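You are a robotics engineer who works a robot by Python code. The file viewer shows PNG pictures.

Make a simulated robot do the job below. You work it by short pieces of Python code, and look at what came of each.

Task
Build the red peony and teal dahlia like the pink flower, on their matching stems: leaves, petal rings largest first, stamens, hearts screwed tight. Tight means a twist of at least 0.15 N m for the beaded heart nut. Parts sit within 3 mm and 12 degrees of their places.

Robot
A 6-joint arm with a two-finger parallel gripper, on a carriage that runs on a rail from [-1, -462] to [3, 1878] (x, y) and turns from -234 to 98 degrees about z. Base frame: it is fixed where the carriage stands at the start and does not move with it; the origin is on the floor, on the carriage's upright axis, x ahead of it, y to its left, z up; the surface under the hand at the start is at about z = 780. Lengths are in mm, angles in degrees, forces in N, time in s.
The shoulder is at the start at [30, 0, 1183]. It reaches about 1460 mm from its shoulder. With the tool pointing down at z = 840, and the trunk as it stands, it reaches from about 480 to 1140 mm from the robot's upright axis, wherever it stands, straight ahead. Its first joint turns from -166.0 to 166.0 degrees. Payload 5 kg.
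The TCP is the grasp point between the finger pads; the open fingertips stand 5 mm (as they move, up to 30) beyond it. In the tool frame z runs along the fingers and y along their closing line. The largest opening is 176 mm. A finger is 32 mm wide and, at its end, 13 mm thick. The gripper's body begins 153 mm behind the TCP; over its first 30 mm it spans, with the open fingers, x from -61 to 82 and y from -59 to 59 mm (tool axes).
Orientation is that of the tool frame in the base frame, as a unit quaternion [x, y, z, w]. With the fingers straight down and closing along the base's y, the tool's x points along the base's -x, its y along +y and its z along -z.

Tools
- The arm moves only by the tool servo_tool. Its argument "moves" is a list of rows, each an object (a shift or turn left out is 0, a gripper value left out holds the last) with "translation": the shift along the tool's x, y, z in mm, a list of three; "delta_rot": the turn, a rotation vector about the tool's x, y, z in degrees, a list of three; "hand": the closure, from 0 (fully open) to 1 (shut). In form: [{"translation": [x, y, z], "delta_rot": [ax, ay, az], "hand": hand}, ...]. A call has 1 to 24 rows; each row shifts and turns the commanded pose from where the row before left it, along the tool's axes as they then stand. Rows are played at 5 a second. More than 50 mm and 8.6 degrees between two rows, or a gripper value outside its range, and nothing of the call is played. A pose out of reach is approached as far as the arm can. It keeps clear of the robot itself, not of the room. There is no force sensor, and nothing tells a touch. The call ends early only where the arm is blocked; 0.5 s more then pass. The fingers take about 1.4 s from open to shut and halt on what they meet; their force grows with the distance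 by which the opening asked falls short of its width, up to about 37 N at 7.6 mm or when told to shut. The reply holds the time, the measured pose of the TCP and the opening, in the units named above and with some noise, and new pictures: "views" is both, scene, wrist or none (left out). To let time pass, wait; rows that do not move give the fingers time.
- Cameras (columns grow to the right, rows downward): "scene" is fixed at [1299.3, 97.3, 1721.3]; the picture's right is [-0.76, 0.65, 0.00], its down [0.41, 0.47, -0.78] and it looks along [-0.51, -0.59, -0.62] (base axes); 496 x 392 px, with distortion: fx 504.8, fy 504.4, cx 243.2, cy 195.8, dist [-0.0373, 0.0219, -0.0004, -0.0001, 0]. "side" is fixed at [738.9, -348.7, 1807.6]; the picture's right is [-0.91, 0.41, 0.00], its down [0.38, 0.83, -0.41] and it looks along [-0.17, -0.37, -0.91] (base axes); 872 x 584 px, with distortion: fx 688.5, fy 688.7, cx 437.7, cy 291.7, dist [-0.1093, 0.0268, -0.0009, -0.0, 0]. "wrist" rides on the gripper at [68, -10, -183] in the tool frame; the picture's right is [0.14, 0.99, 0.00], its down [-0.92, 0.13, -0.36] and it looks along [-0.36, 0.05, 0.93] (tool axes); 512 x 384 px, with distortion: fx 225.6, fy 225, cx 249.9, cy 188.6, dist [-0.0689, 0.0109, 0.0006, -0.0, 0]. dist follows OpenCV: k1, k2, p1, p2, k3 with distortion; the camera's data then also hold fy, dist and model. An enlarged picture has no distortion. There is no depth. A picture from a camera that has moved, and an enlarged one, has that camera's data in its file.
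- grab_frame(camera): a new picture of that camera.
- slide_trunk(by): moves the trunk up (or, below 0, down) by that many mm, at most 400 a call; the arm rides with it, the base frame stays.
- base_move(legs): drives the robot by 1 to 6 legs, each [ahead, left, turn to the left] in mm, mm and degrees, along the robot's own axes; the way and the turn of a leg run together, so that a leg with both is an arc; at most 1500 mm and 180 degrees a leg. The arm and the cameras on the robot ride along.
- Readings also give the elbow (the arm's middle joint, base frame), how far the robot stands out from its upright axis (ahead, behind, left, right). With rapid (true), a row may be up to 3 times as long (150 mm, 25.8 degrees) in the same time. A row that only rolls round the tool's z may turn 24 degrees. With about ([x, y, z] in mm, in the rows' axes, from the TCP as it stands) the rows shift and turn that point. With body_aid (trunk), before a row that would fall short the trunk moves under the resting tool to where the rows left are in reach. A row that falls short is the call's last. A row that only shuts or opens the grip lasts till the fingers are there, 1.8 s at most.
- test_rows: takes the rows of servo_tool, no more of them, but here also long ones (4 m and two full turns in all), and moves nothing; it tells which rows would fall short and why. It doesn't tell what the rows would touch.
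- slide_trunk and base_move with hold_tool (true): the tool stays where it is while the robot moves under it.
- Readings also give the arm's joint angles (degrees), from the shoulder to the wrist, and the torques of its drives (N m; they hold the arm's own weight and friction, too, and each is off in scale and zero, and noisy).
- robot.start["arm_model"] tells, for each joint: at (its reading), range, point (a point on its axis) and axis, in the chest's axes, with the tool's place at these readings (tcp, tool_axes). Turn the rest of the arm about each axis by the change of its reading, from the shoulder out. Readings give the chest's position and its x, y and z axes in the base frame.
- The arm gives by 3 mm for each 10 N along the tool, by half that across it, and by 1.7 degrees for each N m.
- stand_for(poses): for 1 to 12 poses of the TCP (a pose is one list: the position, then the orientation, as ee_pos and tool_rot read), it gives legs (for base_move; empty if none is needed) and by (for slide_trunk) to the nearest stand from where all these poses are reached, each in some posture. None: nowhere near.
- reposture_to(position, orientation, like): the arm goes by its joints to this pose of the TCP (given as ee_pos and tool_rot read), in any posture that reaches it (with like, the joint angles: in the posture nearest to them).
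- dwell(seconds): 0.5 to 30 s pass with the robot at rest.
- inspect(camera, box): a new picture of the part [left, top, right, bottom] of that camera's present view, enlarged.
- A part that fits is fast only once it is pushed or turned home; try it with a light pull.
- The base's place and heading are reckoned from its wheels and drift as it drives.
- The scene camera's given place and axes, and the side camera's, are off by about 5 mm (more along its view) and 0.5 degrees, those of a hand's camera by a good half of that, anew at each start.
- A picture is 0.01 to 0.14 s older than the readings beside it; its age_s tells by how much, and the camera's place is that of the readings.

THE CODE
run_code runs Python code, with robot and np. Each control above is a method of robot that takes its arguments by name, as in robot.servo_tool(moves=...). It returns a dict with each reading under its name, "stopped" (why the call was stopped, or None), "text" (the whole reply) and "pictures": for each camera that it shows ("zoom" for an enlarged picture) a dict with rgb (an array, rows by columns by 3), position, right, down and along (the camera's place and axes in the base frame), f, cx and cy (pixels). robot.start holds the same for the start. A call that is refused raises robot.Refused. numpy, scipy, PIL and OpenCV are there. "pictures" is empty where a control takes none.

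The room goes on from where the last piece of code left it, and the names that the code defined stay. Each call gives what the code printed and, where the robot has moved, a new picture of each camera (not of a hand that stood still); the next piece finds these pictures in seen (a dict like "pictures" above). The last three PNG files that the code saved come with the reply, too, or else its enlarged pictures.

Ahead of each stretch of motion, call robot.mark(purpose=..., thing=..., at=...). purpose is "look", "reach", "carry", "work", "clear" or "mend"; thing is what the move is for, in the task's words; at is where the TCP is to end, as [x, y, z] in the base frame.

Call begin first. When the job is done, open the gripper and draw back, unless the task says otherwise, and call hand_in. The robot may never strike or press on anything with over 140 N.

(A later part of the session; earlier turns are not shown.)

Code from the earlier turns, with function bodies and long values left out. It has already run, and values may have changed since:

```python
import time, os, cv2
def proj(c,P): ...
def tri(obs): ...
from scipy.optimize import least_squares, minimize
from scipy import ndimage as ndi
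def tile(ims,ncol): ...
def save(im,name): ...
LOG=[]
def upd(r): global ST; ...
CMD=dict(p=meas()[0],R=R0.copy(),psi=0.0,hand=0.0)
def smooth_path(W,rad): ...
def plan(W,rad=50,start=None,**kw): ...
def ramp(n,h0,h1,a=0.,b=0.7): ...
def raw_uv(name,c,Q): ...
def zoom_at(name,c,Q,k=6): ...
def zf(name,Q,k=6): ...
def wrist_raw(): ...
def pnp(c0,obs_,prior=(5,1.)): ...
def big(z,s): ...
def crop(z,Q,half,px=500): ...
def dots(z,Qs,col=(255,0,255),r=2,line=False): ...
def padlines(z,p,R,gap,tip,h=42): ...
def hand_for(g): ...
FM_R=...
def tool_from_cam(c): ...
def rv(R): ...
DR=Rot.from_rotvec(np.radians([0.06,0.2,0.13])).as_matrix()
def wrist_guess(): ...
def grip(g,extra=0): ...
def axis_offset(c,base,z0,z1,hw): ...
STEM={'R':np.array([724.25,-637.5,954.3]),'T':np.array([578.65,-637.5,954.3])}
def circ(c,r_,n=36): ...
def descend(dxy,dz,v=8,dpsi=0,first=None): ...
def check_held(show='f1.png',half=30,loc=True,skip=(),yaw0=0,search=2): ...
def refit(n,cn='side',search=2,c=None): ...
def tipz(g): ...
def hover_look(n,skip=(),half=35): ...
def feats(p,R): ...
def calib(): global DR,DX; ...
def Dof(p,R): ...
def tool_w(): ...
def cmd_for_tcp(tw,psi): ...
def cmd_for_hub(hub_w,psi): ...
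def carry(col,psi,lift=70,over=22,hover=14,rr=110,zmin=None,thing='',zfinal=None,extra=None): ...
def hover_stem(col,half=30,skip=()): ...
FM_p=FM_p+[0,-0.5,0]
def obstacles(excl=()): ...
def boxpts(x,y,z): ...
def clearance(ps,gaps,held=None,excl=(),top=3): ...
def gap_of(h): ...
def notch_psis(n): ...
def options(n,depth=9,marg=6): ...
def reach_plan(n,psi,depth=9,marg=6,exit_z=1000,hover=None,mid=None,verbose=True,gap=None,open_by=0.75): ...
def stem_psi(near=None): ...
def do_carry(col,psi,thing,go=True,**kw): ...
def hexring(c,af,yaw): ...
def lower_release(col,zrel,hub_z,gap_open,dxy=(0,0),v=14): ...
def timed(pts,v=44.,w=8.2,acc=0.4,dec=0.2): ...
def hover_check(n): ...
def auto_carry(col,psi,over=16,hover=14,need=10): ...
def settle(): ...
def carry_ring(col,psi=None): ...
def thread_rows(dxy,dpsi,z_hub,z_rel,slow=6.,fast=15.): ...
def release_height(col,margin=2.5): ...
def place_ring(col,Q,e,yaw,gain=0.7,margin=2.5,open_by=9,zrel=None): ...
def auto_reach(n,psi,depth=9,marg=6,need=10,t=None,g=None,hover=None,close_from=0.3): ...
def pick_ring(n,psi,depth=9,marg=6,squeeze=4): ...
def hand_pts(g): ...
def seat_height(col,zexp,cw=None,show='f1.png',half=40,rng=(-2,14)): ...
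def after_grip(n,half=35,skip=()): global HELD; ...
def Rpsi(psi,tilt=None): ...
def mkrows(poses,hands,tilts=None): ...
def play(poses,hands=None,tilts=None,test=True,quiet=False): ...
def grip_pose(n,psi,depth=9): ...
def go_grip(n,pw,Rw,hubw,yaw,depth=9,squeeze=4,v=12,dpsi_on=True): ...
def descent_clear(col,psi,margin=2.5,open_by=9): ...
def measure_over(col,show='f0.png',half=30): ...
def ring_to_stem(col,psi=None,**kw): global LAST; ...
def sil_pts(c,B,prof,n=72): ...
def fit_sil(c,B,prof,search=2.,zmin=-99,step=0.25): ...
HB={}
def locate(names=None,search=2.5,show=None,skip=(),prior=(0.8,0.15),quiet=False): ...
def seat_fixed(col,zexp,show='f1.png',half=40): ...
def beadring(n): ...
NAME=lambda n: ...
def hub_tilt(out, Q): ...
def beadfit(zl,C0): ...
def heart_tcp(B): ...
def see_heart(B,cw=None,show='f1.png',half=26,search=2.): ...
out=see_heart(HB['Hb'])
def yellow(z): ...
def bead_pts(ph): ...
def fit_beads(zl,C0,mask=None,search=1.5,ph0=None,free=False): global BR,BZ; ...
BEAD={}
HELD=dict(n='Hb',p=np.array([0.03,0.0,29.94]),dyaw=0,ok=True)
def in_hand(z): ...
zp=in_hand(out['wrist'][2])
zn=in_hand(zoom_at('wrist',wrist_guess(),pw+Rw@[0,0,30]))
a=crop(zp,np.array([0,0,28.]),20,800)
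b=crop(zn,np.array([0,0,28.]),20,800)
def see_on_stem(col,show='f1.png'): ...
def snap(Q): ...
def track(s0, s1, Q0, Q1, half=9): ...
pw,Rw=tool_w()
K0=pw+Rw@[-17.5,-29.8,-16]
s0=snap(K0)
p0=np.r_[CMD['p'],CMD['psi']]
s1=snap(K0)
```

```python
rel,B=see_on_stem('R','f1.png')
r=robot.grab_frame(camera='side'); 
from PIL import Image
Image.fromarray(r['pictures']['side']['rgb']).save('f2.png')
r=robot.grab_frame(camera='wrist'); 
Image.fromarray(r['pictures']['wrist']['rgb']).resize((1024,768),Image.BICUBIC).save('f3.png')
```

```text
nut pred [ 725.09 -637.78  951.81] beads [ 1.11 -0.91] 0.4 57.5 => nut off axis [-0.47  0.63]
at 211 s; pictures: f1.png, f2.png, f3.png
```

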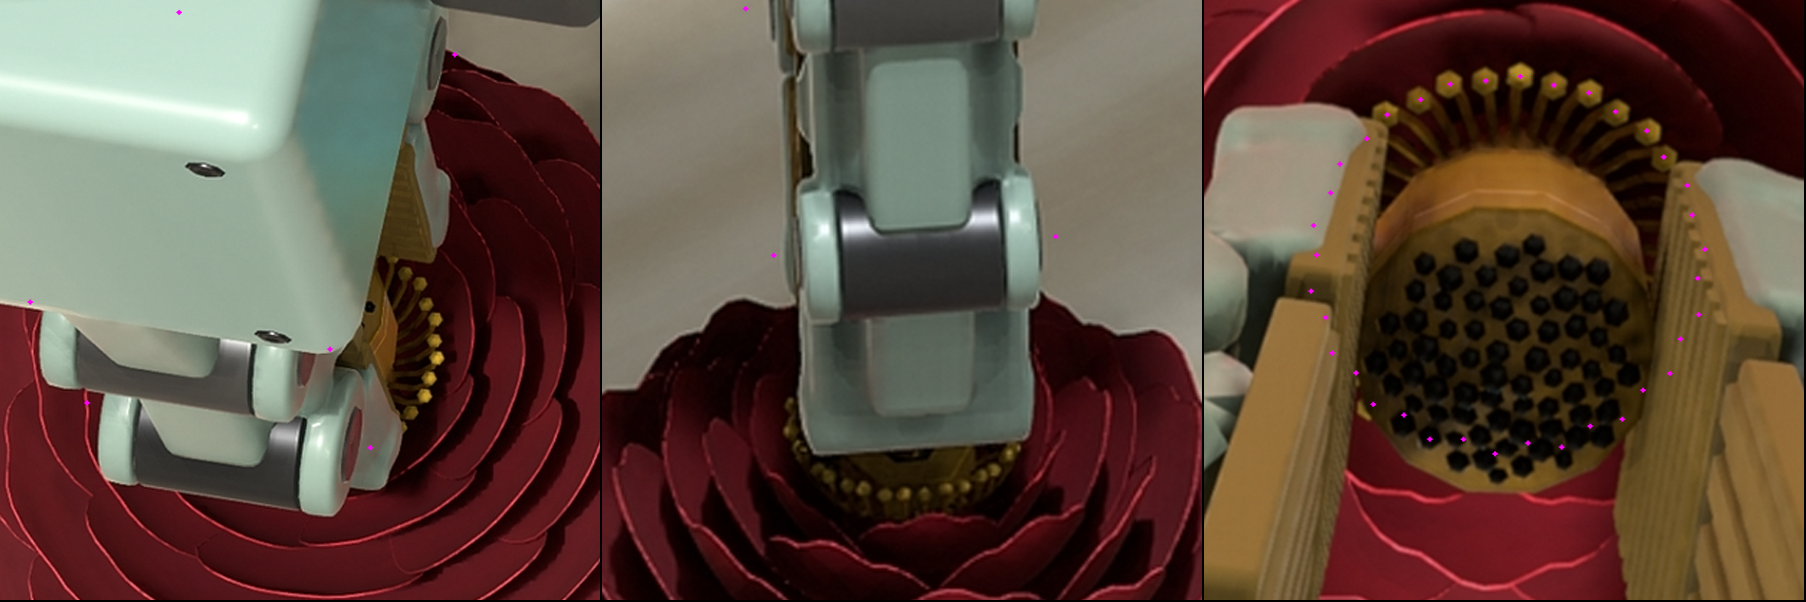

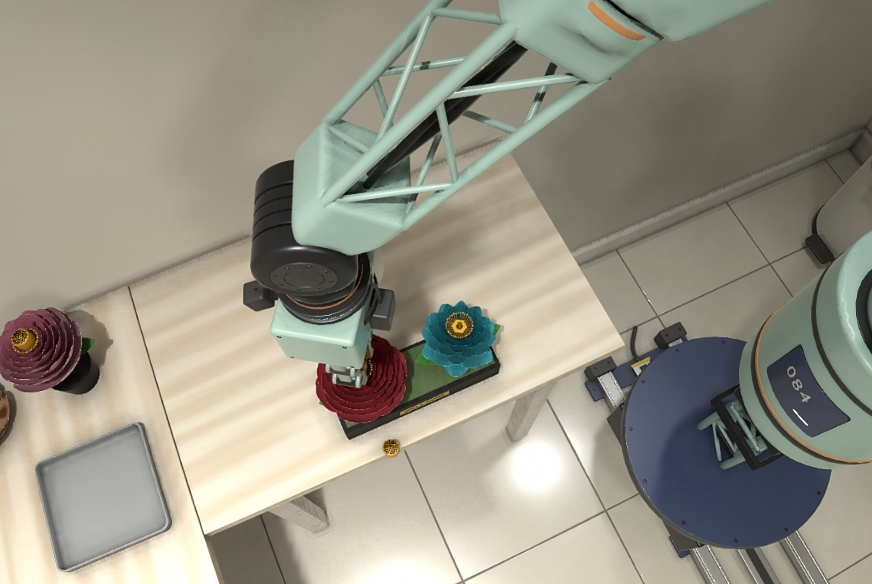

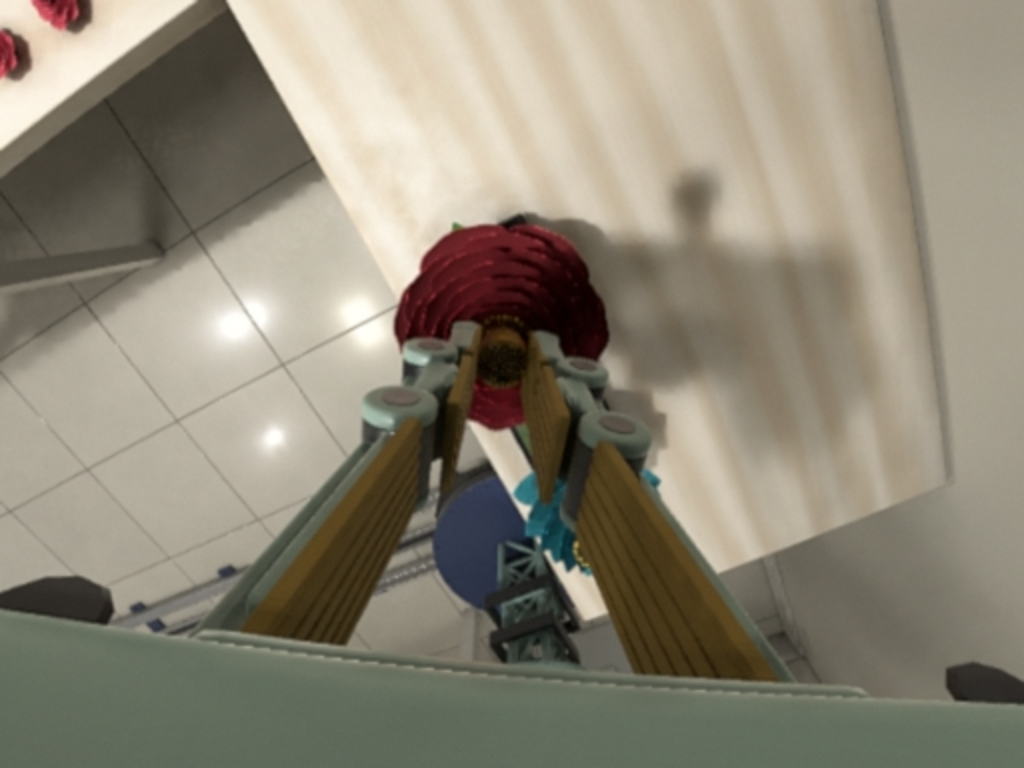

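```python
ims=[]
for cn in('side','scene'):
    z=zf(cn,STEM['T']+[0,0,-4]); c=crop(z,STEM['T']+[0,0,-4],22,700); ims.append(c['rgb'])
save(tile(ims,2),'f1.png')
print([ (l['t'],l['joint torques'],l['ee_pos']) for l in LOG[-8:]])
```

```text
[(197.4, [-3.84, -67.87, -4.14, -13.66, -0.02, -0.48, 0.37], [722.1, -636.1, 995.8]), (198.4, [-4.1, -67.25, -4.71, -13.06, -0.08, -0.62, 0.46], [721.6, -636.8, 977.7]), (198.9, [-3.8, -67.34, -4.25, -13.28, 0.14, -0.61, 0.38], [721.5, -636.7, 977.7]), (203.2, [-4.18, -92.77, -4.53, -17.8, 0.05, -0.47, 0.5], [936.9, -772.6, 835.6]), (205.0, [-3.65, -91.62, -3.83, -17.67, 0.2, -0.38, 0.43], [938.7, -772.1, 815.9]), (209.3, [-4.76, -66.97, -4.21, -13.54, 0.05, -0.49, 0.48], [721.1, -637.1, 993.5]), (209.8, [-3.6, -67.41, -4.08, -14.13, 0.17, -0.66, 0.46], [721.1, -637.1, 993.4]), (210.8, [-3.45, -67.91, -4.13, -13.71, 0.27, -0.45, 0.45], [721.6, -637.0, 986.9])]
at 211 s; pictures: f1.png
```

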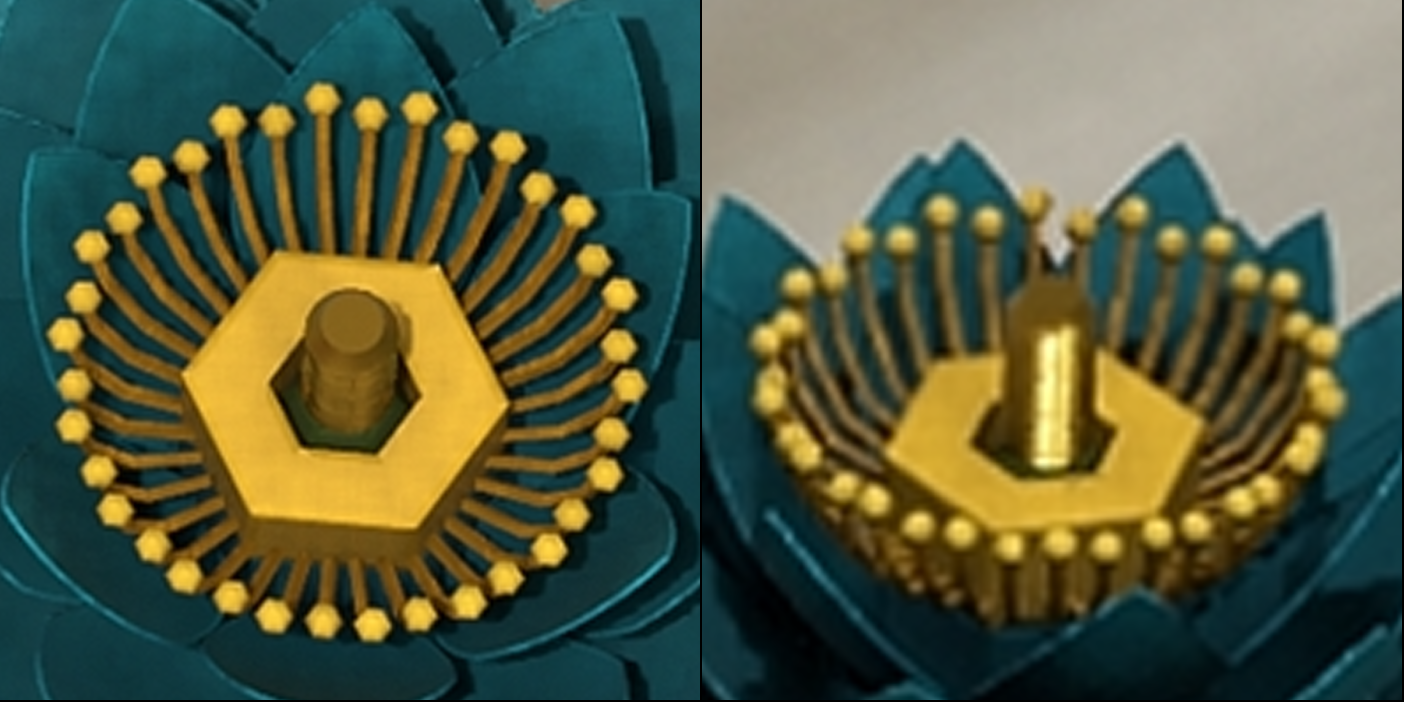

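```python
def nutB():
    pw,Rw=tool_w(); return pw+Rw@(HELD['p']+[0,0,8])
robot.mark(purpose='work',thing='heart nut on the red peony',at=[722.9,-639.2,979.0])
Q0=nutB()+[0,0,16]+DR@CMD['R']@np.array([0,0,0])
pw,Rw=tool_w()
Qf=pw+Rw@np.array([0,-(24.2/2+13),tipz(24.2)-12])
Qf2=pw+Rw@np.array([0,(24.2/2+13),tipz(24.2)-12])
Qf=Qf if Qf[0]>Qf2[0] else Qf2
print(Qf)
s0=snap(Qf)
zw0=zoom_at('wrist',wrist_guess(),nutB()+[0,0,3])
play(descend([0,0],3,v=3),test=False)
print(ST['joint torques'])
s1=snap(Qf-[0,0,3])
print(track(s0,s1,Qf,Qf-[0,0,3]))
rel,B=see_on_stem('R','f1.png')
```

```text
[ 739.09169566 -616.95175928  972.85477715]
t=211.5 rows=3 cmd=[ 722.9 -639.2  983.8] psi=146.0 err=[0.2 0.6 2. ] gap=24.2 q7=-167.5 tq7=0.35 chestz=1183.5
[-4.18, -67.33, -4.12, -13.26, 0.27, -0.56, 0.35]
(array([-0.41051911, -0.12809255, -2.36490069]), [1.0, 0.98], array([0.07, 0.07]))
nut pred [ 725.09 -637.77  948.81] beads [ 1.52 -0.73] 0.3 58.0 => nut off axis [-0.88  0.46]
at 212 s; pictures: scene, wrist, side, f1.png
```

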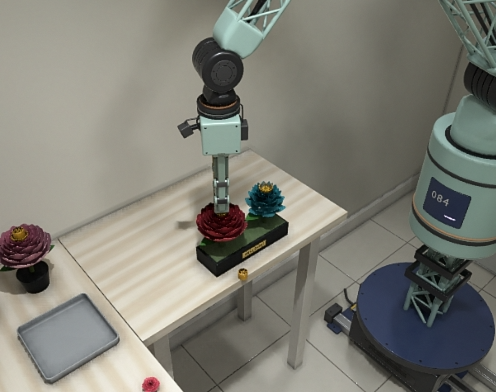

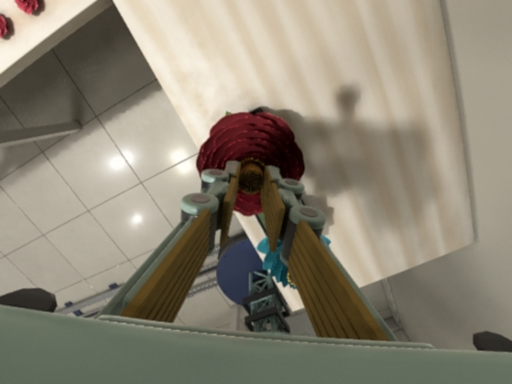

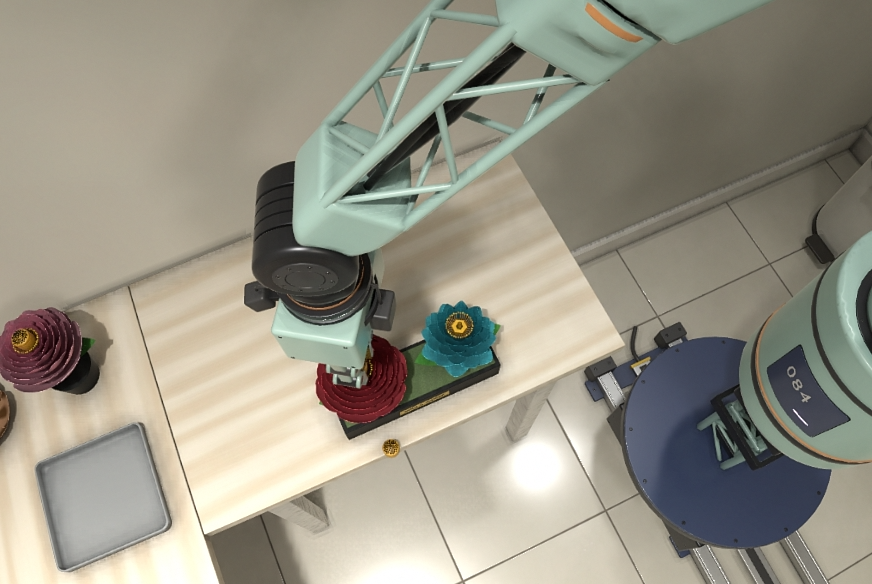

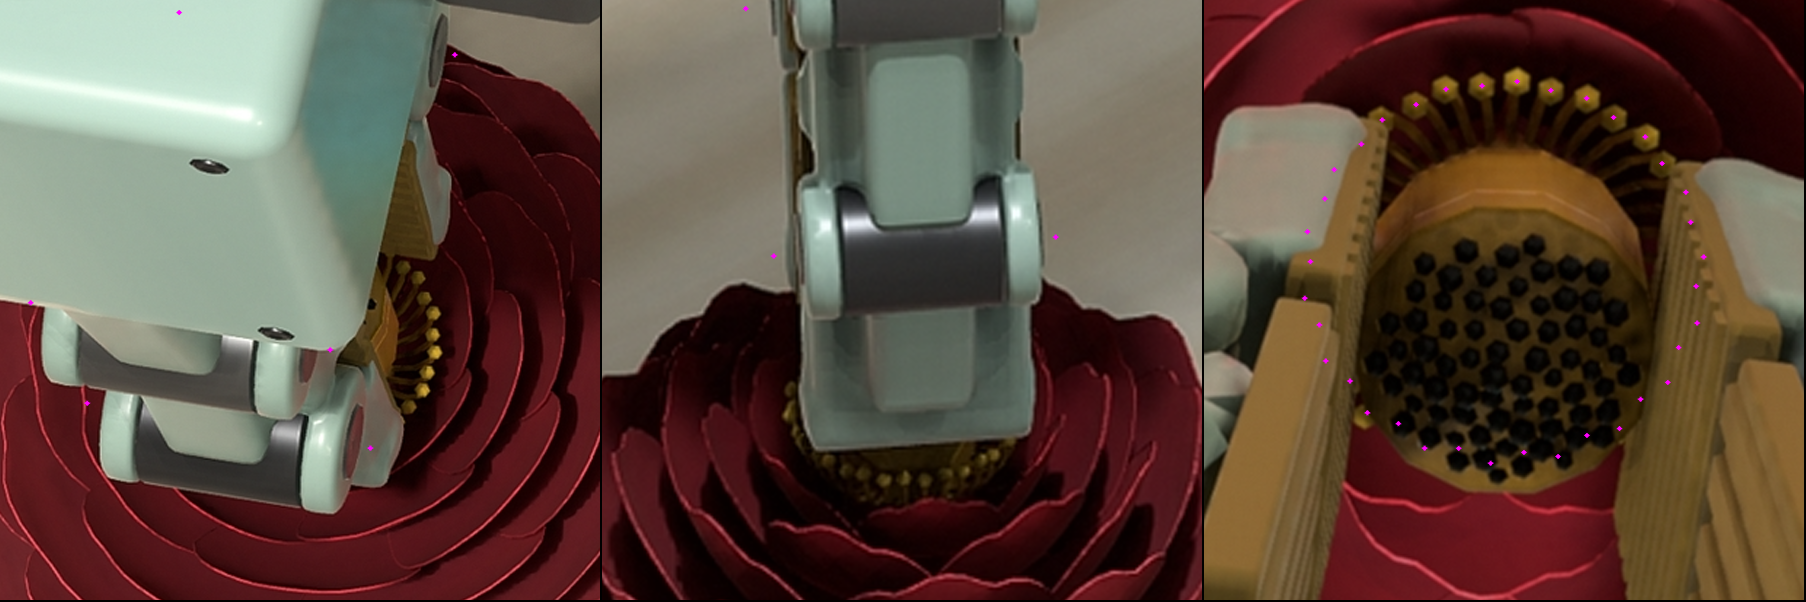

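```python
s1b=snap(Qf-[0,0,3]); print(track(s0,s1b,Qf,Qf-[0,0,3]))
play(descend([0,0],2.5,v=3),test=False)
print(ST['joint torques'])
settle(); print(ST['joint torques'],ST['ee_pos'],CMD['p'])
s2=snap(Qf-[0,0,5.5])
print(track(s0,s2,Qf,Qf-[0,0,5.5]))
rel,B=see_on_stem('R','f1.png')
```

```text
(array([-0.41051911, -0.12809255, -2.36490069]), [1.0, 0.98], array([0.07, 0.07]))
t=212.3 rows=3 cmd=[ 722.9 -639.2  981.3] psi=146.0 err=[-0.2  2.1  1.6] gap=24.2 q7=-167.5 tq7=0.39 chestz=1183.5
[-3.49, -66.04, -4.04, -13.76, 0.07, -0.76, 0.39]
[-4.03, -67.12, -4.07, -13.47, -0.15, -0.55, 0.42] [722.7, -637.1, 982.9] [ 722.89001608 -639.15170321  981.30614482]
(array([-0.4513195 , -0.26365383, -5.42371216]), [0.99, 0.98], array([0.09, 0.09]))
nut pred [ 725.09 -637.77  946.32] beads [ 1.64 -0.95] 0.2 62.3 => nut off axis [-1.    0.68]
at 213 s; pictures: scene, wrist, side, f1.png
```

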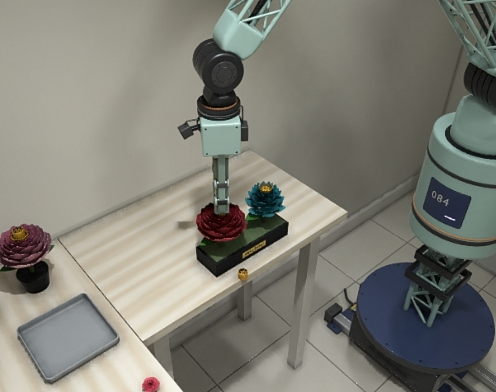

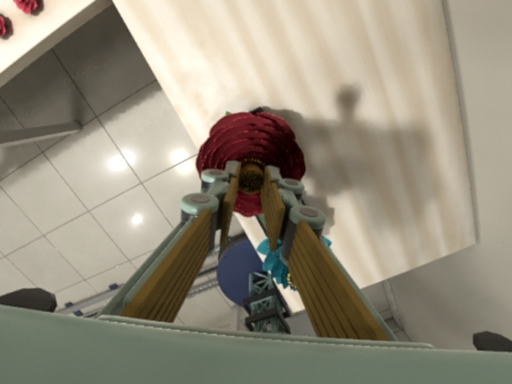

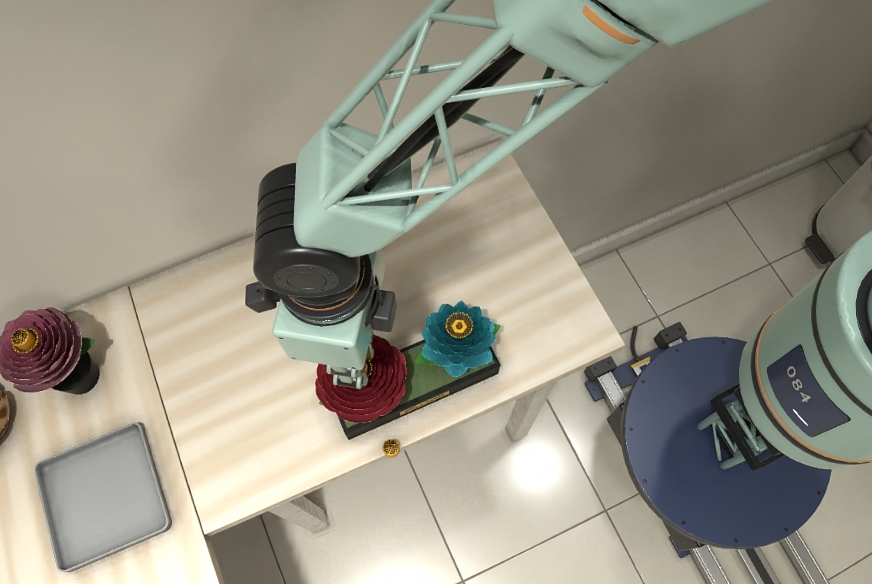

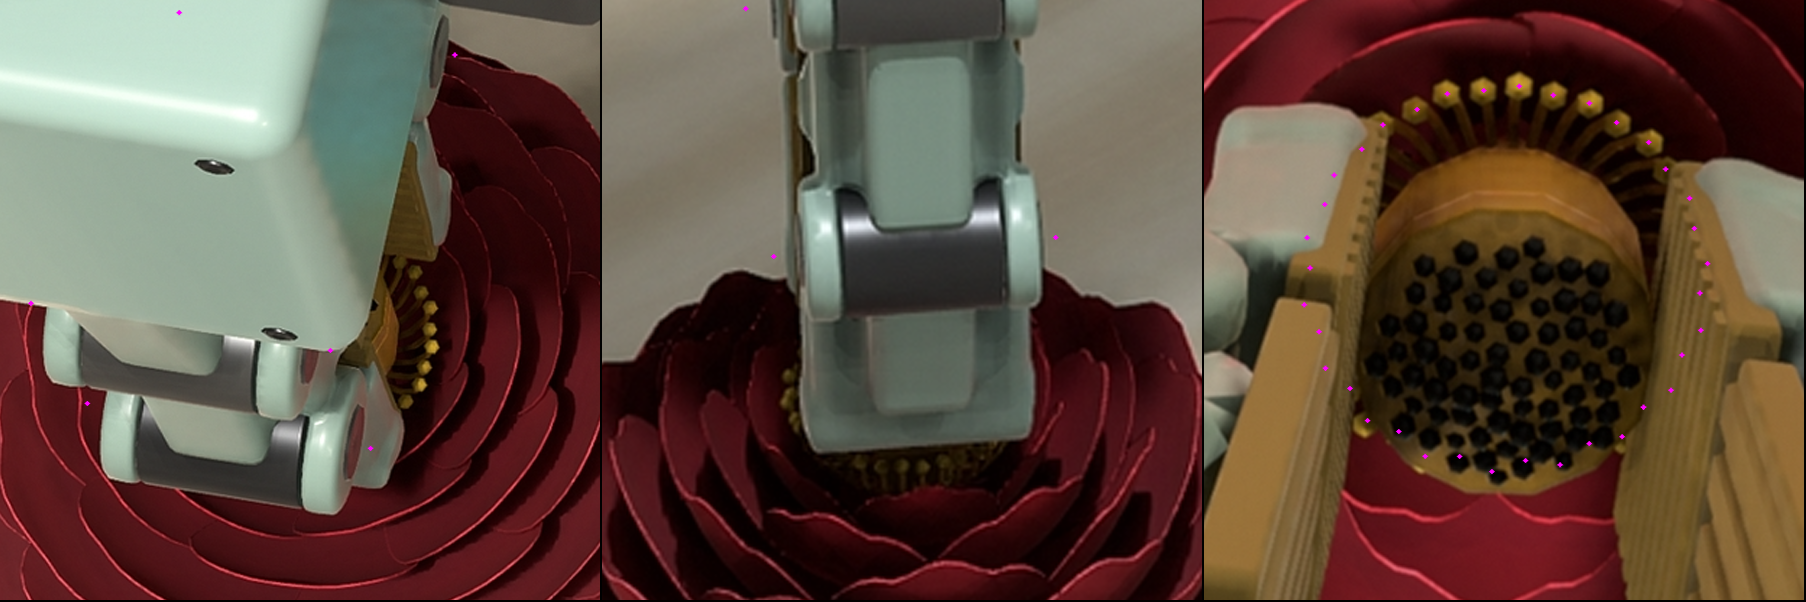

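```python
def nutview(px=700,half=15,zt=None):
    # wrist zoom, rectified onto the tool-frame plane of the nut's beads
    z=in_hand(zoom_at('wrist',wrist_guess(),nutB()+[0,0,10]))
    return z
def rect_tool(z,zt,half=15,px=600):
    g=(np.arange(px)-px/2+.5)/px*2*half
    X,Y=np.meshgrid(g,g)  # col: tool y, row: -tool x
    P=np.stack([-Y,X,np.full_like(X,zt)],-1).reshape(-1,3)
    uv=proj(z,P).reshape(px,px,2).astype(np.float32)
    return cv2.remap(z['rgb'],uv[...,0],uv[...,1],cv2.INTER_CUBIC)
def nut_slip(a,b,half=15,px=600,rmax=11):
    ga=cv2.GaussianBlur(cv2.cvtColor(a,cv2.COLOR_RGB2GRAY).astype(np.float32),(0,0),2); gb=cv2.GaussianBlur(cv2.cvtColor(b,cv2.COLOR_RGB2GRAY).astype(np.float32),(0,0),2)
    ga=ga/cv2.GaussianBlur(ga,(0,0),40); gb=gb/cv2.GaussianBlur(gb,(0,0),40)
    s=px/(2*half); yy,xx=np.mgrid[0:px:3,0:px:3]; m=np.hypot(xx-px/2,yy-px/2)<rmax*s; xx=xx[m]-px/2; yy=yy[m]-px/2
    va=ga[(yy+px/2).astype(int),(xx+px/2).astype(int)]; va=(va-va.mean())/va.std()
    def f(x):
        c,sn=np.cos(np.radians(x[2])),np.sin(np.radians(x[2]))
        vb=ndi.map_coordinates(gb,[sn*xx+c*yy+px/2+x[1]*s,c*xx-sn*yy+px/2+x[0]*s],order=1); return -np.mean(va*(vb-vb.mean())/vb.std())
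    best=min((f([u,v,t]),u,v,t) for t in np.arange(-180,180,3.) for u in(-.8,0,.8) for v in(-.8,0,.8))
    r=minimize(f,best[1:],method='Nelder-Mead',options=dict(initial_simplex=np.vstack([best[1:],np.array(best[1:])+np.diag([.3,.3,1.5])]),xatol=.003))
    return r.x.round(2),round(-r.fun,2)   # (tool y, -tool x, turn in the picture, clockwise +)
ZB=37.94-19
N0=rect_tool(in_hand(zw0),ZB); N1=rect_tool(nutview(),ZB)
print(nut_slip(N0,N1))
save(tile([N0,N1],2),'f1.png')
```

```text
(array([ 0.03,  0.14, -0.09]), np.float64(0.98))
at 213 s; pictures: f1.png
```

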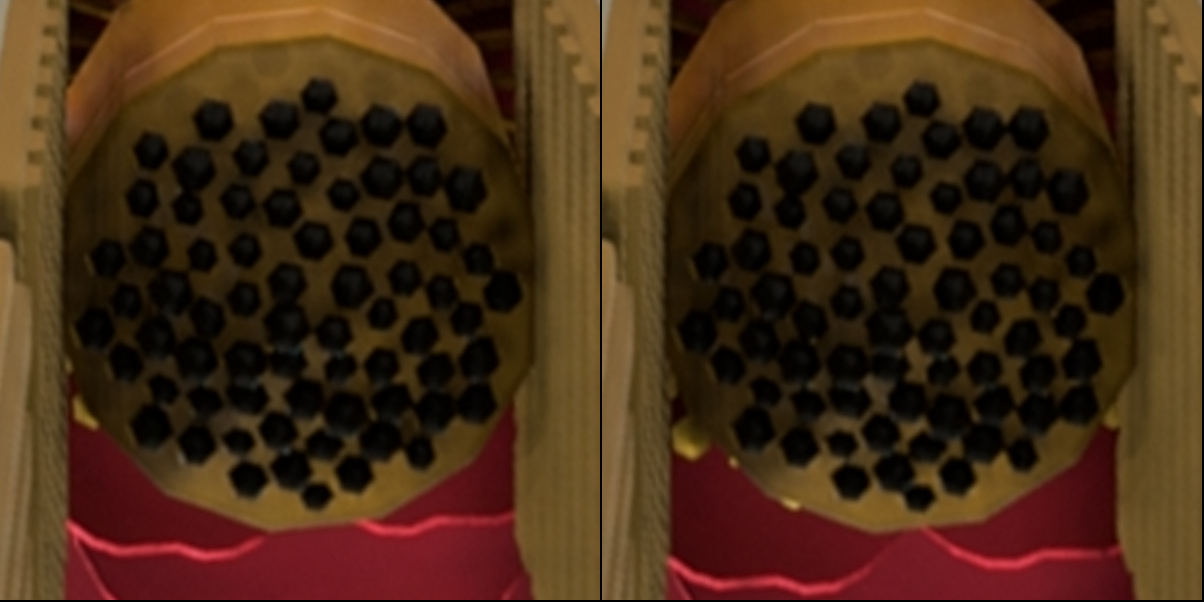

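```python
def twist(dpsi,dz=0,w=16,lead=0,dxy=(0,0),hands=None):
    # roll about the tool's z; dz spread over the turn, 'lead' mm of it in the first rows
    n=int(np.ceil(abs(dpsi)/w+0.8)); st=np.ones(n); st[0]=0.6; st[-1]=0.6
    if n==1: st[:]=1
    u=np.cumsum(st)/st.sum(); p0=np.r_[CMD['p'],CMD['psi']]
    l=np.minimum(1,(np.arange(n)+1)/2)
    return np.array([p0+[dxy[0]*a,dxy[1]*a,-dz*a-lead*b,dpsi*a] for a,b in zip(u,l)])
ps=twist(-56,dz=0.2,lead=1.2,w=14); print(ps.round(1))
play(ps)
print(ST['joint torques'])
settle(); print(ST['joint torques'],ST['ee_pos'],CMD['p'],ST['joint angles'])
N2=rect_tool(nutview(),ZB); print(nut_slip(N0,N2))
out=see_heart(nutB(),show='f2.png')
rel,B=see_on_stem('R','f1.png')
```

```text
[[ 722.9 -639.2  980.7  138. ]
 [ 722.9 -639.2  980.   124.7]
 [ 722.9 -639.2  980.   111.3]
 [ 722.9 -639.2  979.9   98. ]
 [ 722.9 -639.2  979.9   90. ]]
t=214.2 rows=5 cmd=[ 722.9 -639.2  979.9] psi=90.0 err=[0.2 2.3 2.8] gap=24.2 q7=-111.9 tq7=0.35 chestz=1183.5
[-2.74, -66.02, -4.2, -12.86, 0.44, -0.53, 0.35]
[-3.63, -65.61, -4.12, -12.53, -0.1, -0.65, 0.52] [723.1, -637.0, 982.7] [ 722.89001608 -639.15170321  979.90614482] [22.0, 37.9, 0.0, 105.9, 0.1, 36.5, -111.9]
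(array([ 0.05,  0.18, -0.2 ]), np.float64(0.92))
  side [ 724.55 -638.72  944.92] 0.56
  scene [ 726.09 -635.96  944.92] 0.68
  wrist [ 725.   -637.69  944.92] 0.92
nut pred [ 725.1  -637.96  944.92] beads [ 0.8  -2.01] 0.0 65.3 => nut off axis [-0.15  1.56]
at 215 s; pictures: scene, wrist, side, f2.png, f1.png
```

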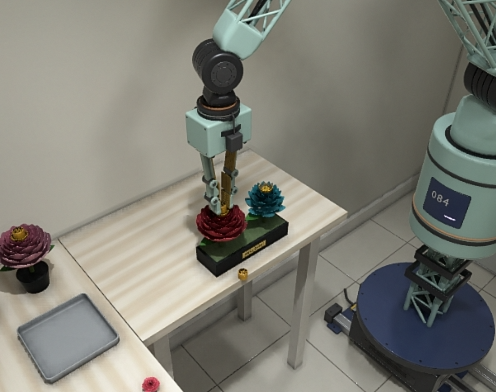

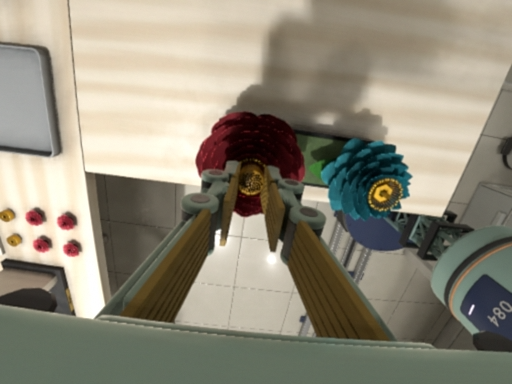

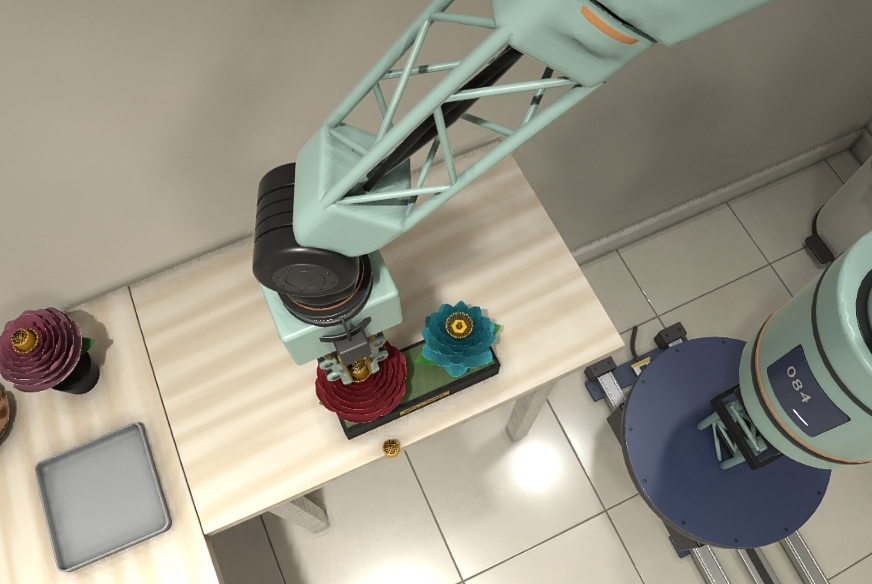

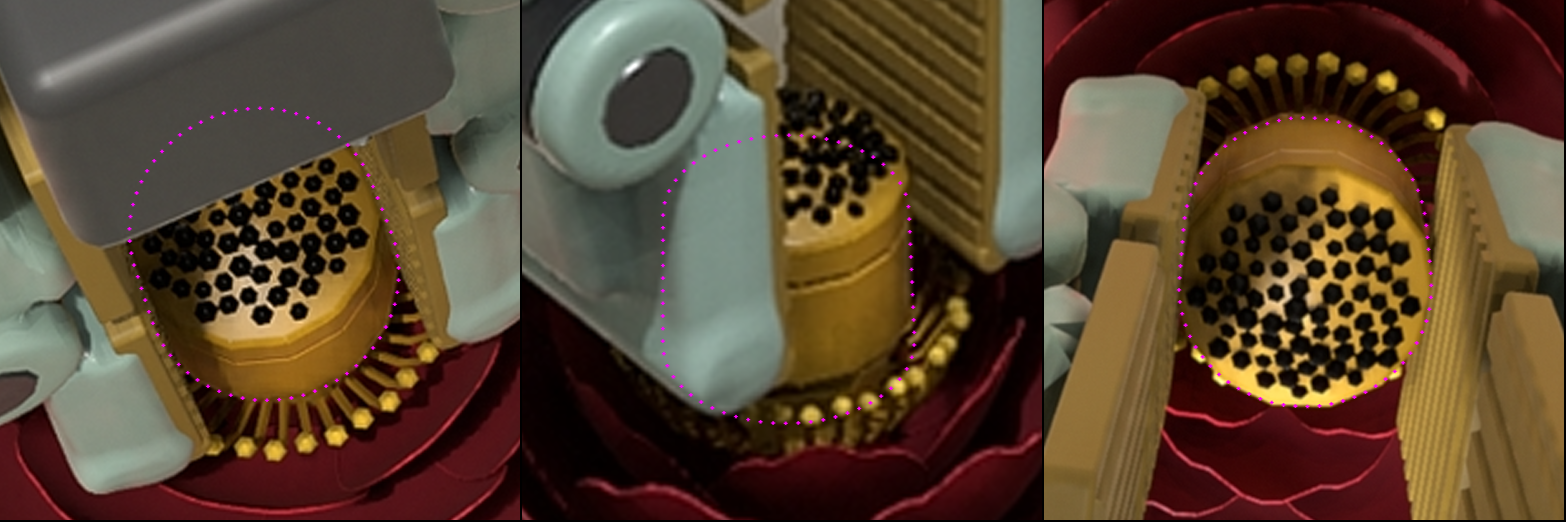

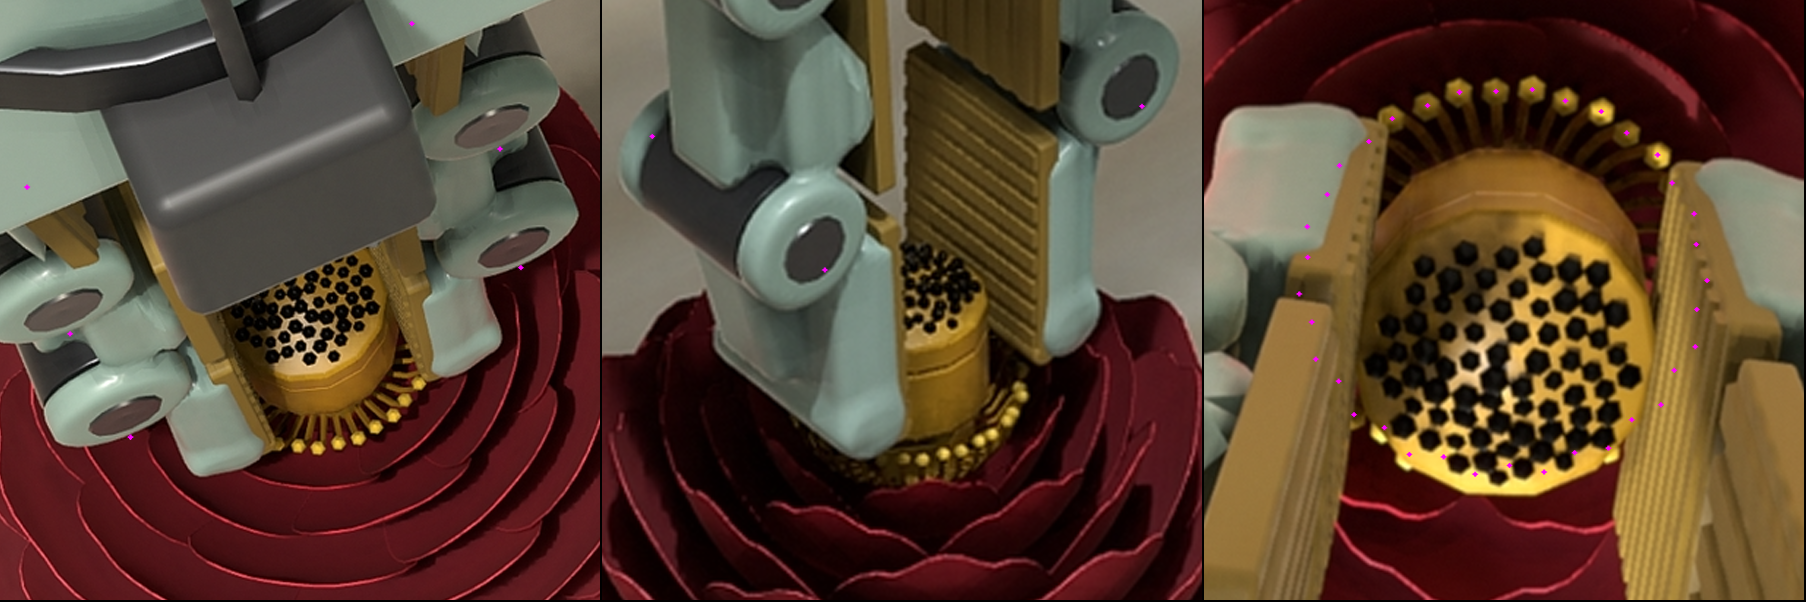

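```python
Qn=STEM['R']*[1,1,0]+[0,0,961.]
sA=snap(Qn); 
ps=twist(-180,dz=0.8,w=22); print(len(ps))
play(ps)
print(ST['joint torques'])
settle(); print(ST['joint torques'],ST['ee_pos'],CMD['p'],ST['joint angles'])
N3=rect_tool(nutview(),ZB); print(nut_slip(N0,N3))
sB=snap(Qn)
ims=[crop(s[cn],Qn,28,560)['rgb'] for cn in('scene','side') for s in(sA,sB)]
save(tile(ims,2),'f2.png')
rel,B=see_on_stem('R','f1.png')
```

```text
9
t=217.3 rows=9 cmd=[ 722.9 -639.2  979.1] psi=-90.0 err=[0.4 0.3 1.6] gap=24.2 q7=68.1 tq7=0.14 chestz=1183.5
[-4.19, -62.46, -4.42, -12.44, 0.39, -0.9, 0.14]
[-3.64, -63.53, -4.45, -12.52, 0.33, -0.96, 0.29] [723.3, -638.9, 980.7] [ 722.89001608 -639.15170321  979.10614482] [22.0, 37.9, 0.0, 106.1, 0.0, 36.0, 68.1]
(array([ 0.02,  0.19, -0.45]), np.float64(0.92))
nut pred [ 724.73 -637.79  944.12] beads [0.13 1.09] 0.1 82.4 => nut off axis [ 0.15 -1.38]
at 218 s; pictures: scene, wrist, side, f2.png, f1.png
```

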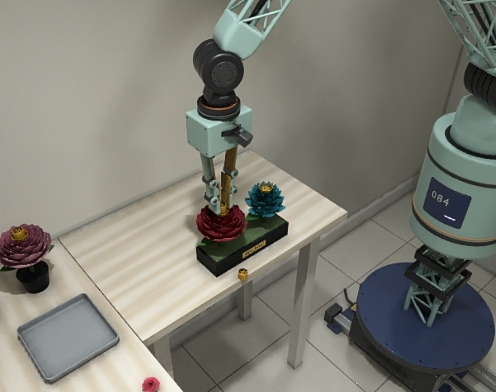

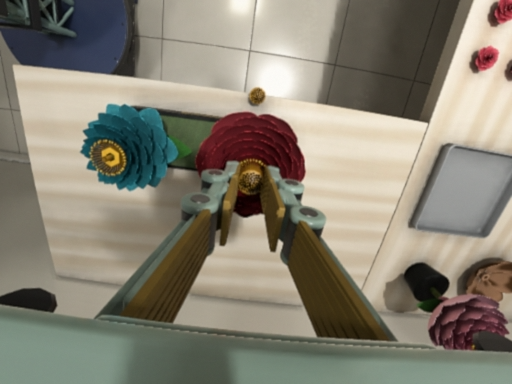

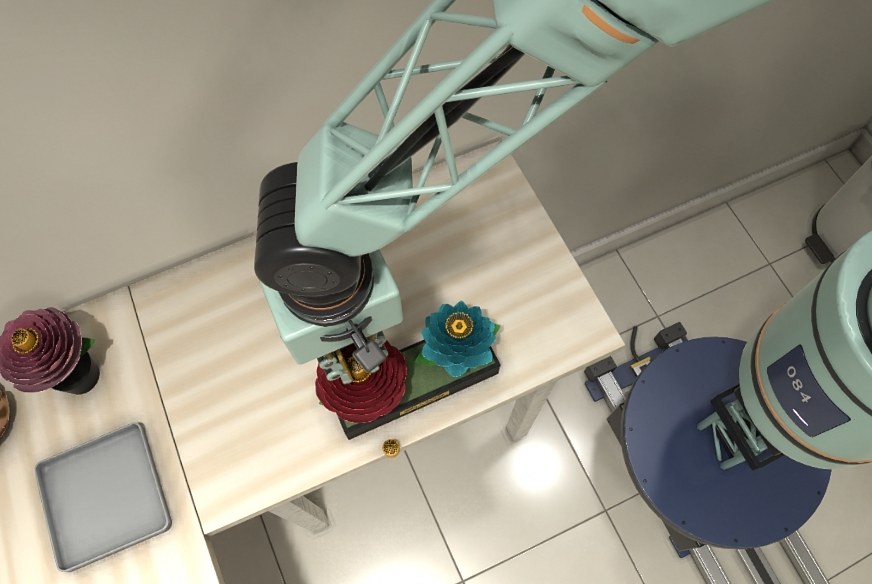

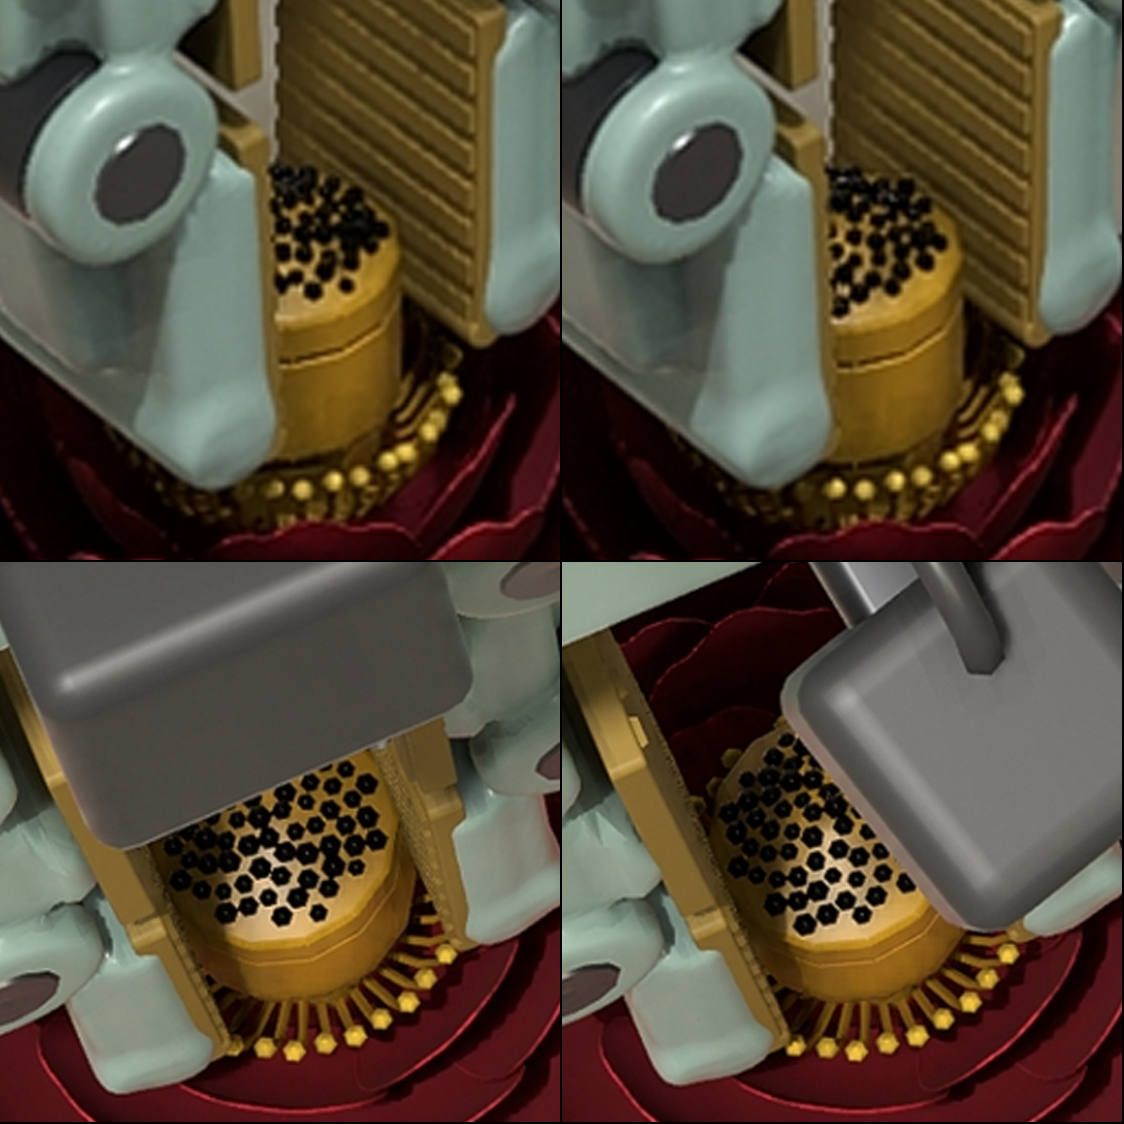

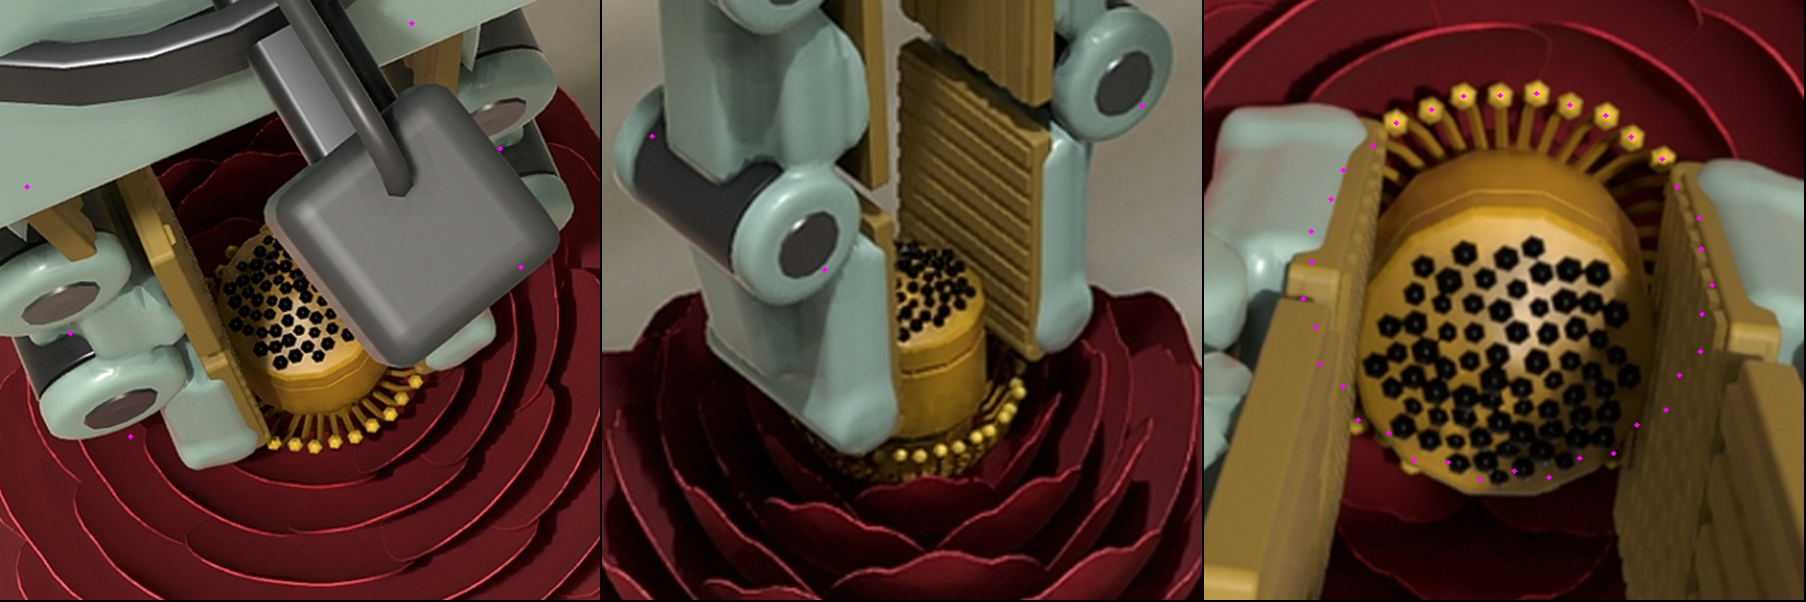

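```python
def unroll(z,C,r,a0,a1,z0,z1,s=20):
    A=np.radians(np.linspace(a0,a1,int(np.radians(a1-a0)*r*s))); Z=np.arange(z1,z0,-1/s)
    AA,ZZ=np.meshgrid(A,Z); P=np.stack([C[0]+r*np.cos(AA),C[1]+r*np.sin(AA),ZZ],-1).reshape(-1,3)
    uv=proj(z,P).reshape(len(Z),len(A),2).astype(np.float32)
    return cv2.remap(z['rgb'],uv[...,0],uv[...,1],cv2.INTER_CUBIC),Z
import matplotlib
```

```text
Traceback (most recent call last):
  File "code97", line 7, in <module>
    import matplotlib
ModuleNotFoundError: No module named 'matplotlib'
at 218 s; pictures: none, as the robot has not moved
```

```python
def unroll(z,C,r,a0,a1,z0,z1,s=20):
    A=np.radians(np.linspace(a0,a1,int(np.radians(a1-a0)*r*s))); Z=np.arange(z1,z0,-1/s)
    AA,ZZ=np.meshgrid(A,Z); P=np.stack([C[0]+r*np.cos(AA),C[1]+r*np.sin(AA),ZZ],-1).reshape(-1,3)
    uv=proj(z,P).reshape(len(Z),len(A),2).astype(np.float32)
    return cv2.remap(z['rgb'],uv[...,0],uv[...,1],cv2.INTER_CUBIC),Z
def nut_heights(s,col,a=(62,110)):
    im,Z=unroll(s['scene'],STEM[col],12.4,a[0],a[1],938,970)
    g=im.astype(float)[...,:2].mean((1,2)); gs=ndi.gaussian_filter1d(g,3)
    m=(Z>954)&(Z<964); d2=ndi.gaussian_filter1d(g,5,order=2); groove=Z[m][np.argmax(d2[m])]
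    d1=ndi.gaussian_filter1d(g,5,order=1); m=(Z>groove-15)&(Z<groove-11); bot=Z[m][np.argmin(d1[m])]
    return round(groove,2),round(bot,2),im
ims=[]
for s in(sA,sB):
    g,b,im=nut_heights(s,'R'); print(g,b); ims.append(im)
# the free nut on the table and the model's nut, for reference
zH=zf('scene',HB['Ha']+[0,0,9]); im,Z=unroll(zH,HB['Ha'],12.4,62,110,782.3-5.4,782.3+26.6); ims.append(im)
g=im.astype(float)[...,:2].mean((1,2)); d2=ndi.gaussian_filter1d(g,5,order=2); m=(Z>792)&(Z<798); print('table nut groove over its base',Z[m][np.argmax(d2[m])]-782.3)
save(np.hstack([i[:640,:200] for i in ims]),'f1.png')
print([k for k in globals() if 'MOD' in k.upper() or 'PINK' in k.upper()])
```

```text
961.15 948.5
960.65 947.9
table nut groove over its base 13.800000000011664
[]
at 218 s; pictures: f1.png
```

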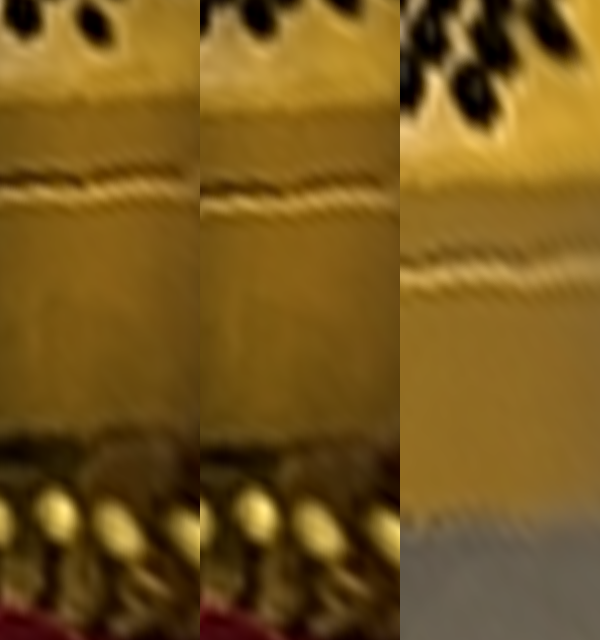

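```python
for i in range(6):
    r=robot.grab_frame(camera='wrist'); print(r.get('t'),r.get('joint torques'),r.get('ee_pos'),r.get('joint angles'))
print(r['text'])
print([(l['joint angles'][6],l['joint torques'][6]) for l in LOG if 'joint torques' in l][-60:])
```

```text
None None None None
None None None None
None None None None
None None None None
None None None None
None None None None
taken
[(100.5, 0.37), (101.9, 0.33), (101.9, 0.42), (51.6, 0.55), (51.0, 0.33), (69.7, 0.4), (71.2, 0.4), (71.2, 0.45), (25.1, 0.47), (25.1, 0.45), (37.6, 0.65), (36.9, 0.43), (36.9, 0.31), (56.7, 0.47), (56.7, 0.32), (92.8, 0.49), (92.9, 0.37), (93.4, 0.4), (57.6, 0.09), (58.3, 0.51), (66.9, 0.44), (66.9, 0.39), (66.9, 0.32), (-7.8, 0.5), (-9.3, 0.43), (3.0, 0.5), (3.0, 0.45), (3.5, 0.35), (-13.2, 0.3), (-13.8, 0.39), (38.4, 0.45), (38.0, 0.4), (37.7, 0.46), (65.3, 0.41), (65.4, 0.29), (91.5, 0.29), (92.6, 0.5), (92.6, 0.51), (65.4, 0.48), (65.4, 0.41), (63.3, 0.45), (63.4, 0.39), (63.6, 0.31), (74.9, 0.35), (74.4, 0.56), (72.2, 0.37), (72.3, 0.46), (72.3, 0.38), (-54.2, 0.5), (-54.2, 0.43), (-167.5, 0.48), (-167.5, 0.46), (-167.4, 0.45), (-167.5, 0.35), (-167.5, 0.39), (-167.6, 0.42), (-111.9, 0.35), (-111.9, 0.52), (68.1, 0.14), (68.1, 0.29)]
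at 218 s; pictures: none, as the robot has not moved
```

```python
ps=twist(-102,dz=0.0,w=23.5); print(len(ps),np.diff(ps[:,3]).round(1))
play(ps)
print(ST['joint torques'],ST['joint angles'],ST["joints allow a turn about the tool's z of"])
N4=rect_tool(nutview(),ZB); print(nut_slip(N0,N4))
sC=snap(Qn)
ims=[crop(sC[cn],Qn,28,560)['rgb'] for cn in('scene','side')]
save(tile(ims,2),'f2.png')
rel,B=see_on_stem('R','f1.png')
```

```text
6 [-19.6 -19.6 -19.6 -19.6 -11.8]
t=219.3 rows=6 cmd=[ 722.9 -639.2  979.1] psi=-192.0 err=[-0.1  0.8  1.3] gap=24.2 q7=169.8 tq7=0.21 chestz=1183.5
[-3.27, -66.59, -3.99, -14.33, -0.23, -1.41, 0.21] [22.1, 37.9, 0.0, 106.0, 0.3, 36.3, 169.8] [0.0, -340.0]
(array([-0.01,  0.18, -0.38]), np.float64(0.95))
nut pred [ 725.04 -637.71  944.12] beads [ 1.99 -0.48] -0.0 77.1 => nut off axis [-1.4   0.27]
at 219 s; pictures: scene, wrist, side, f2.png, f1.png
```

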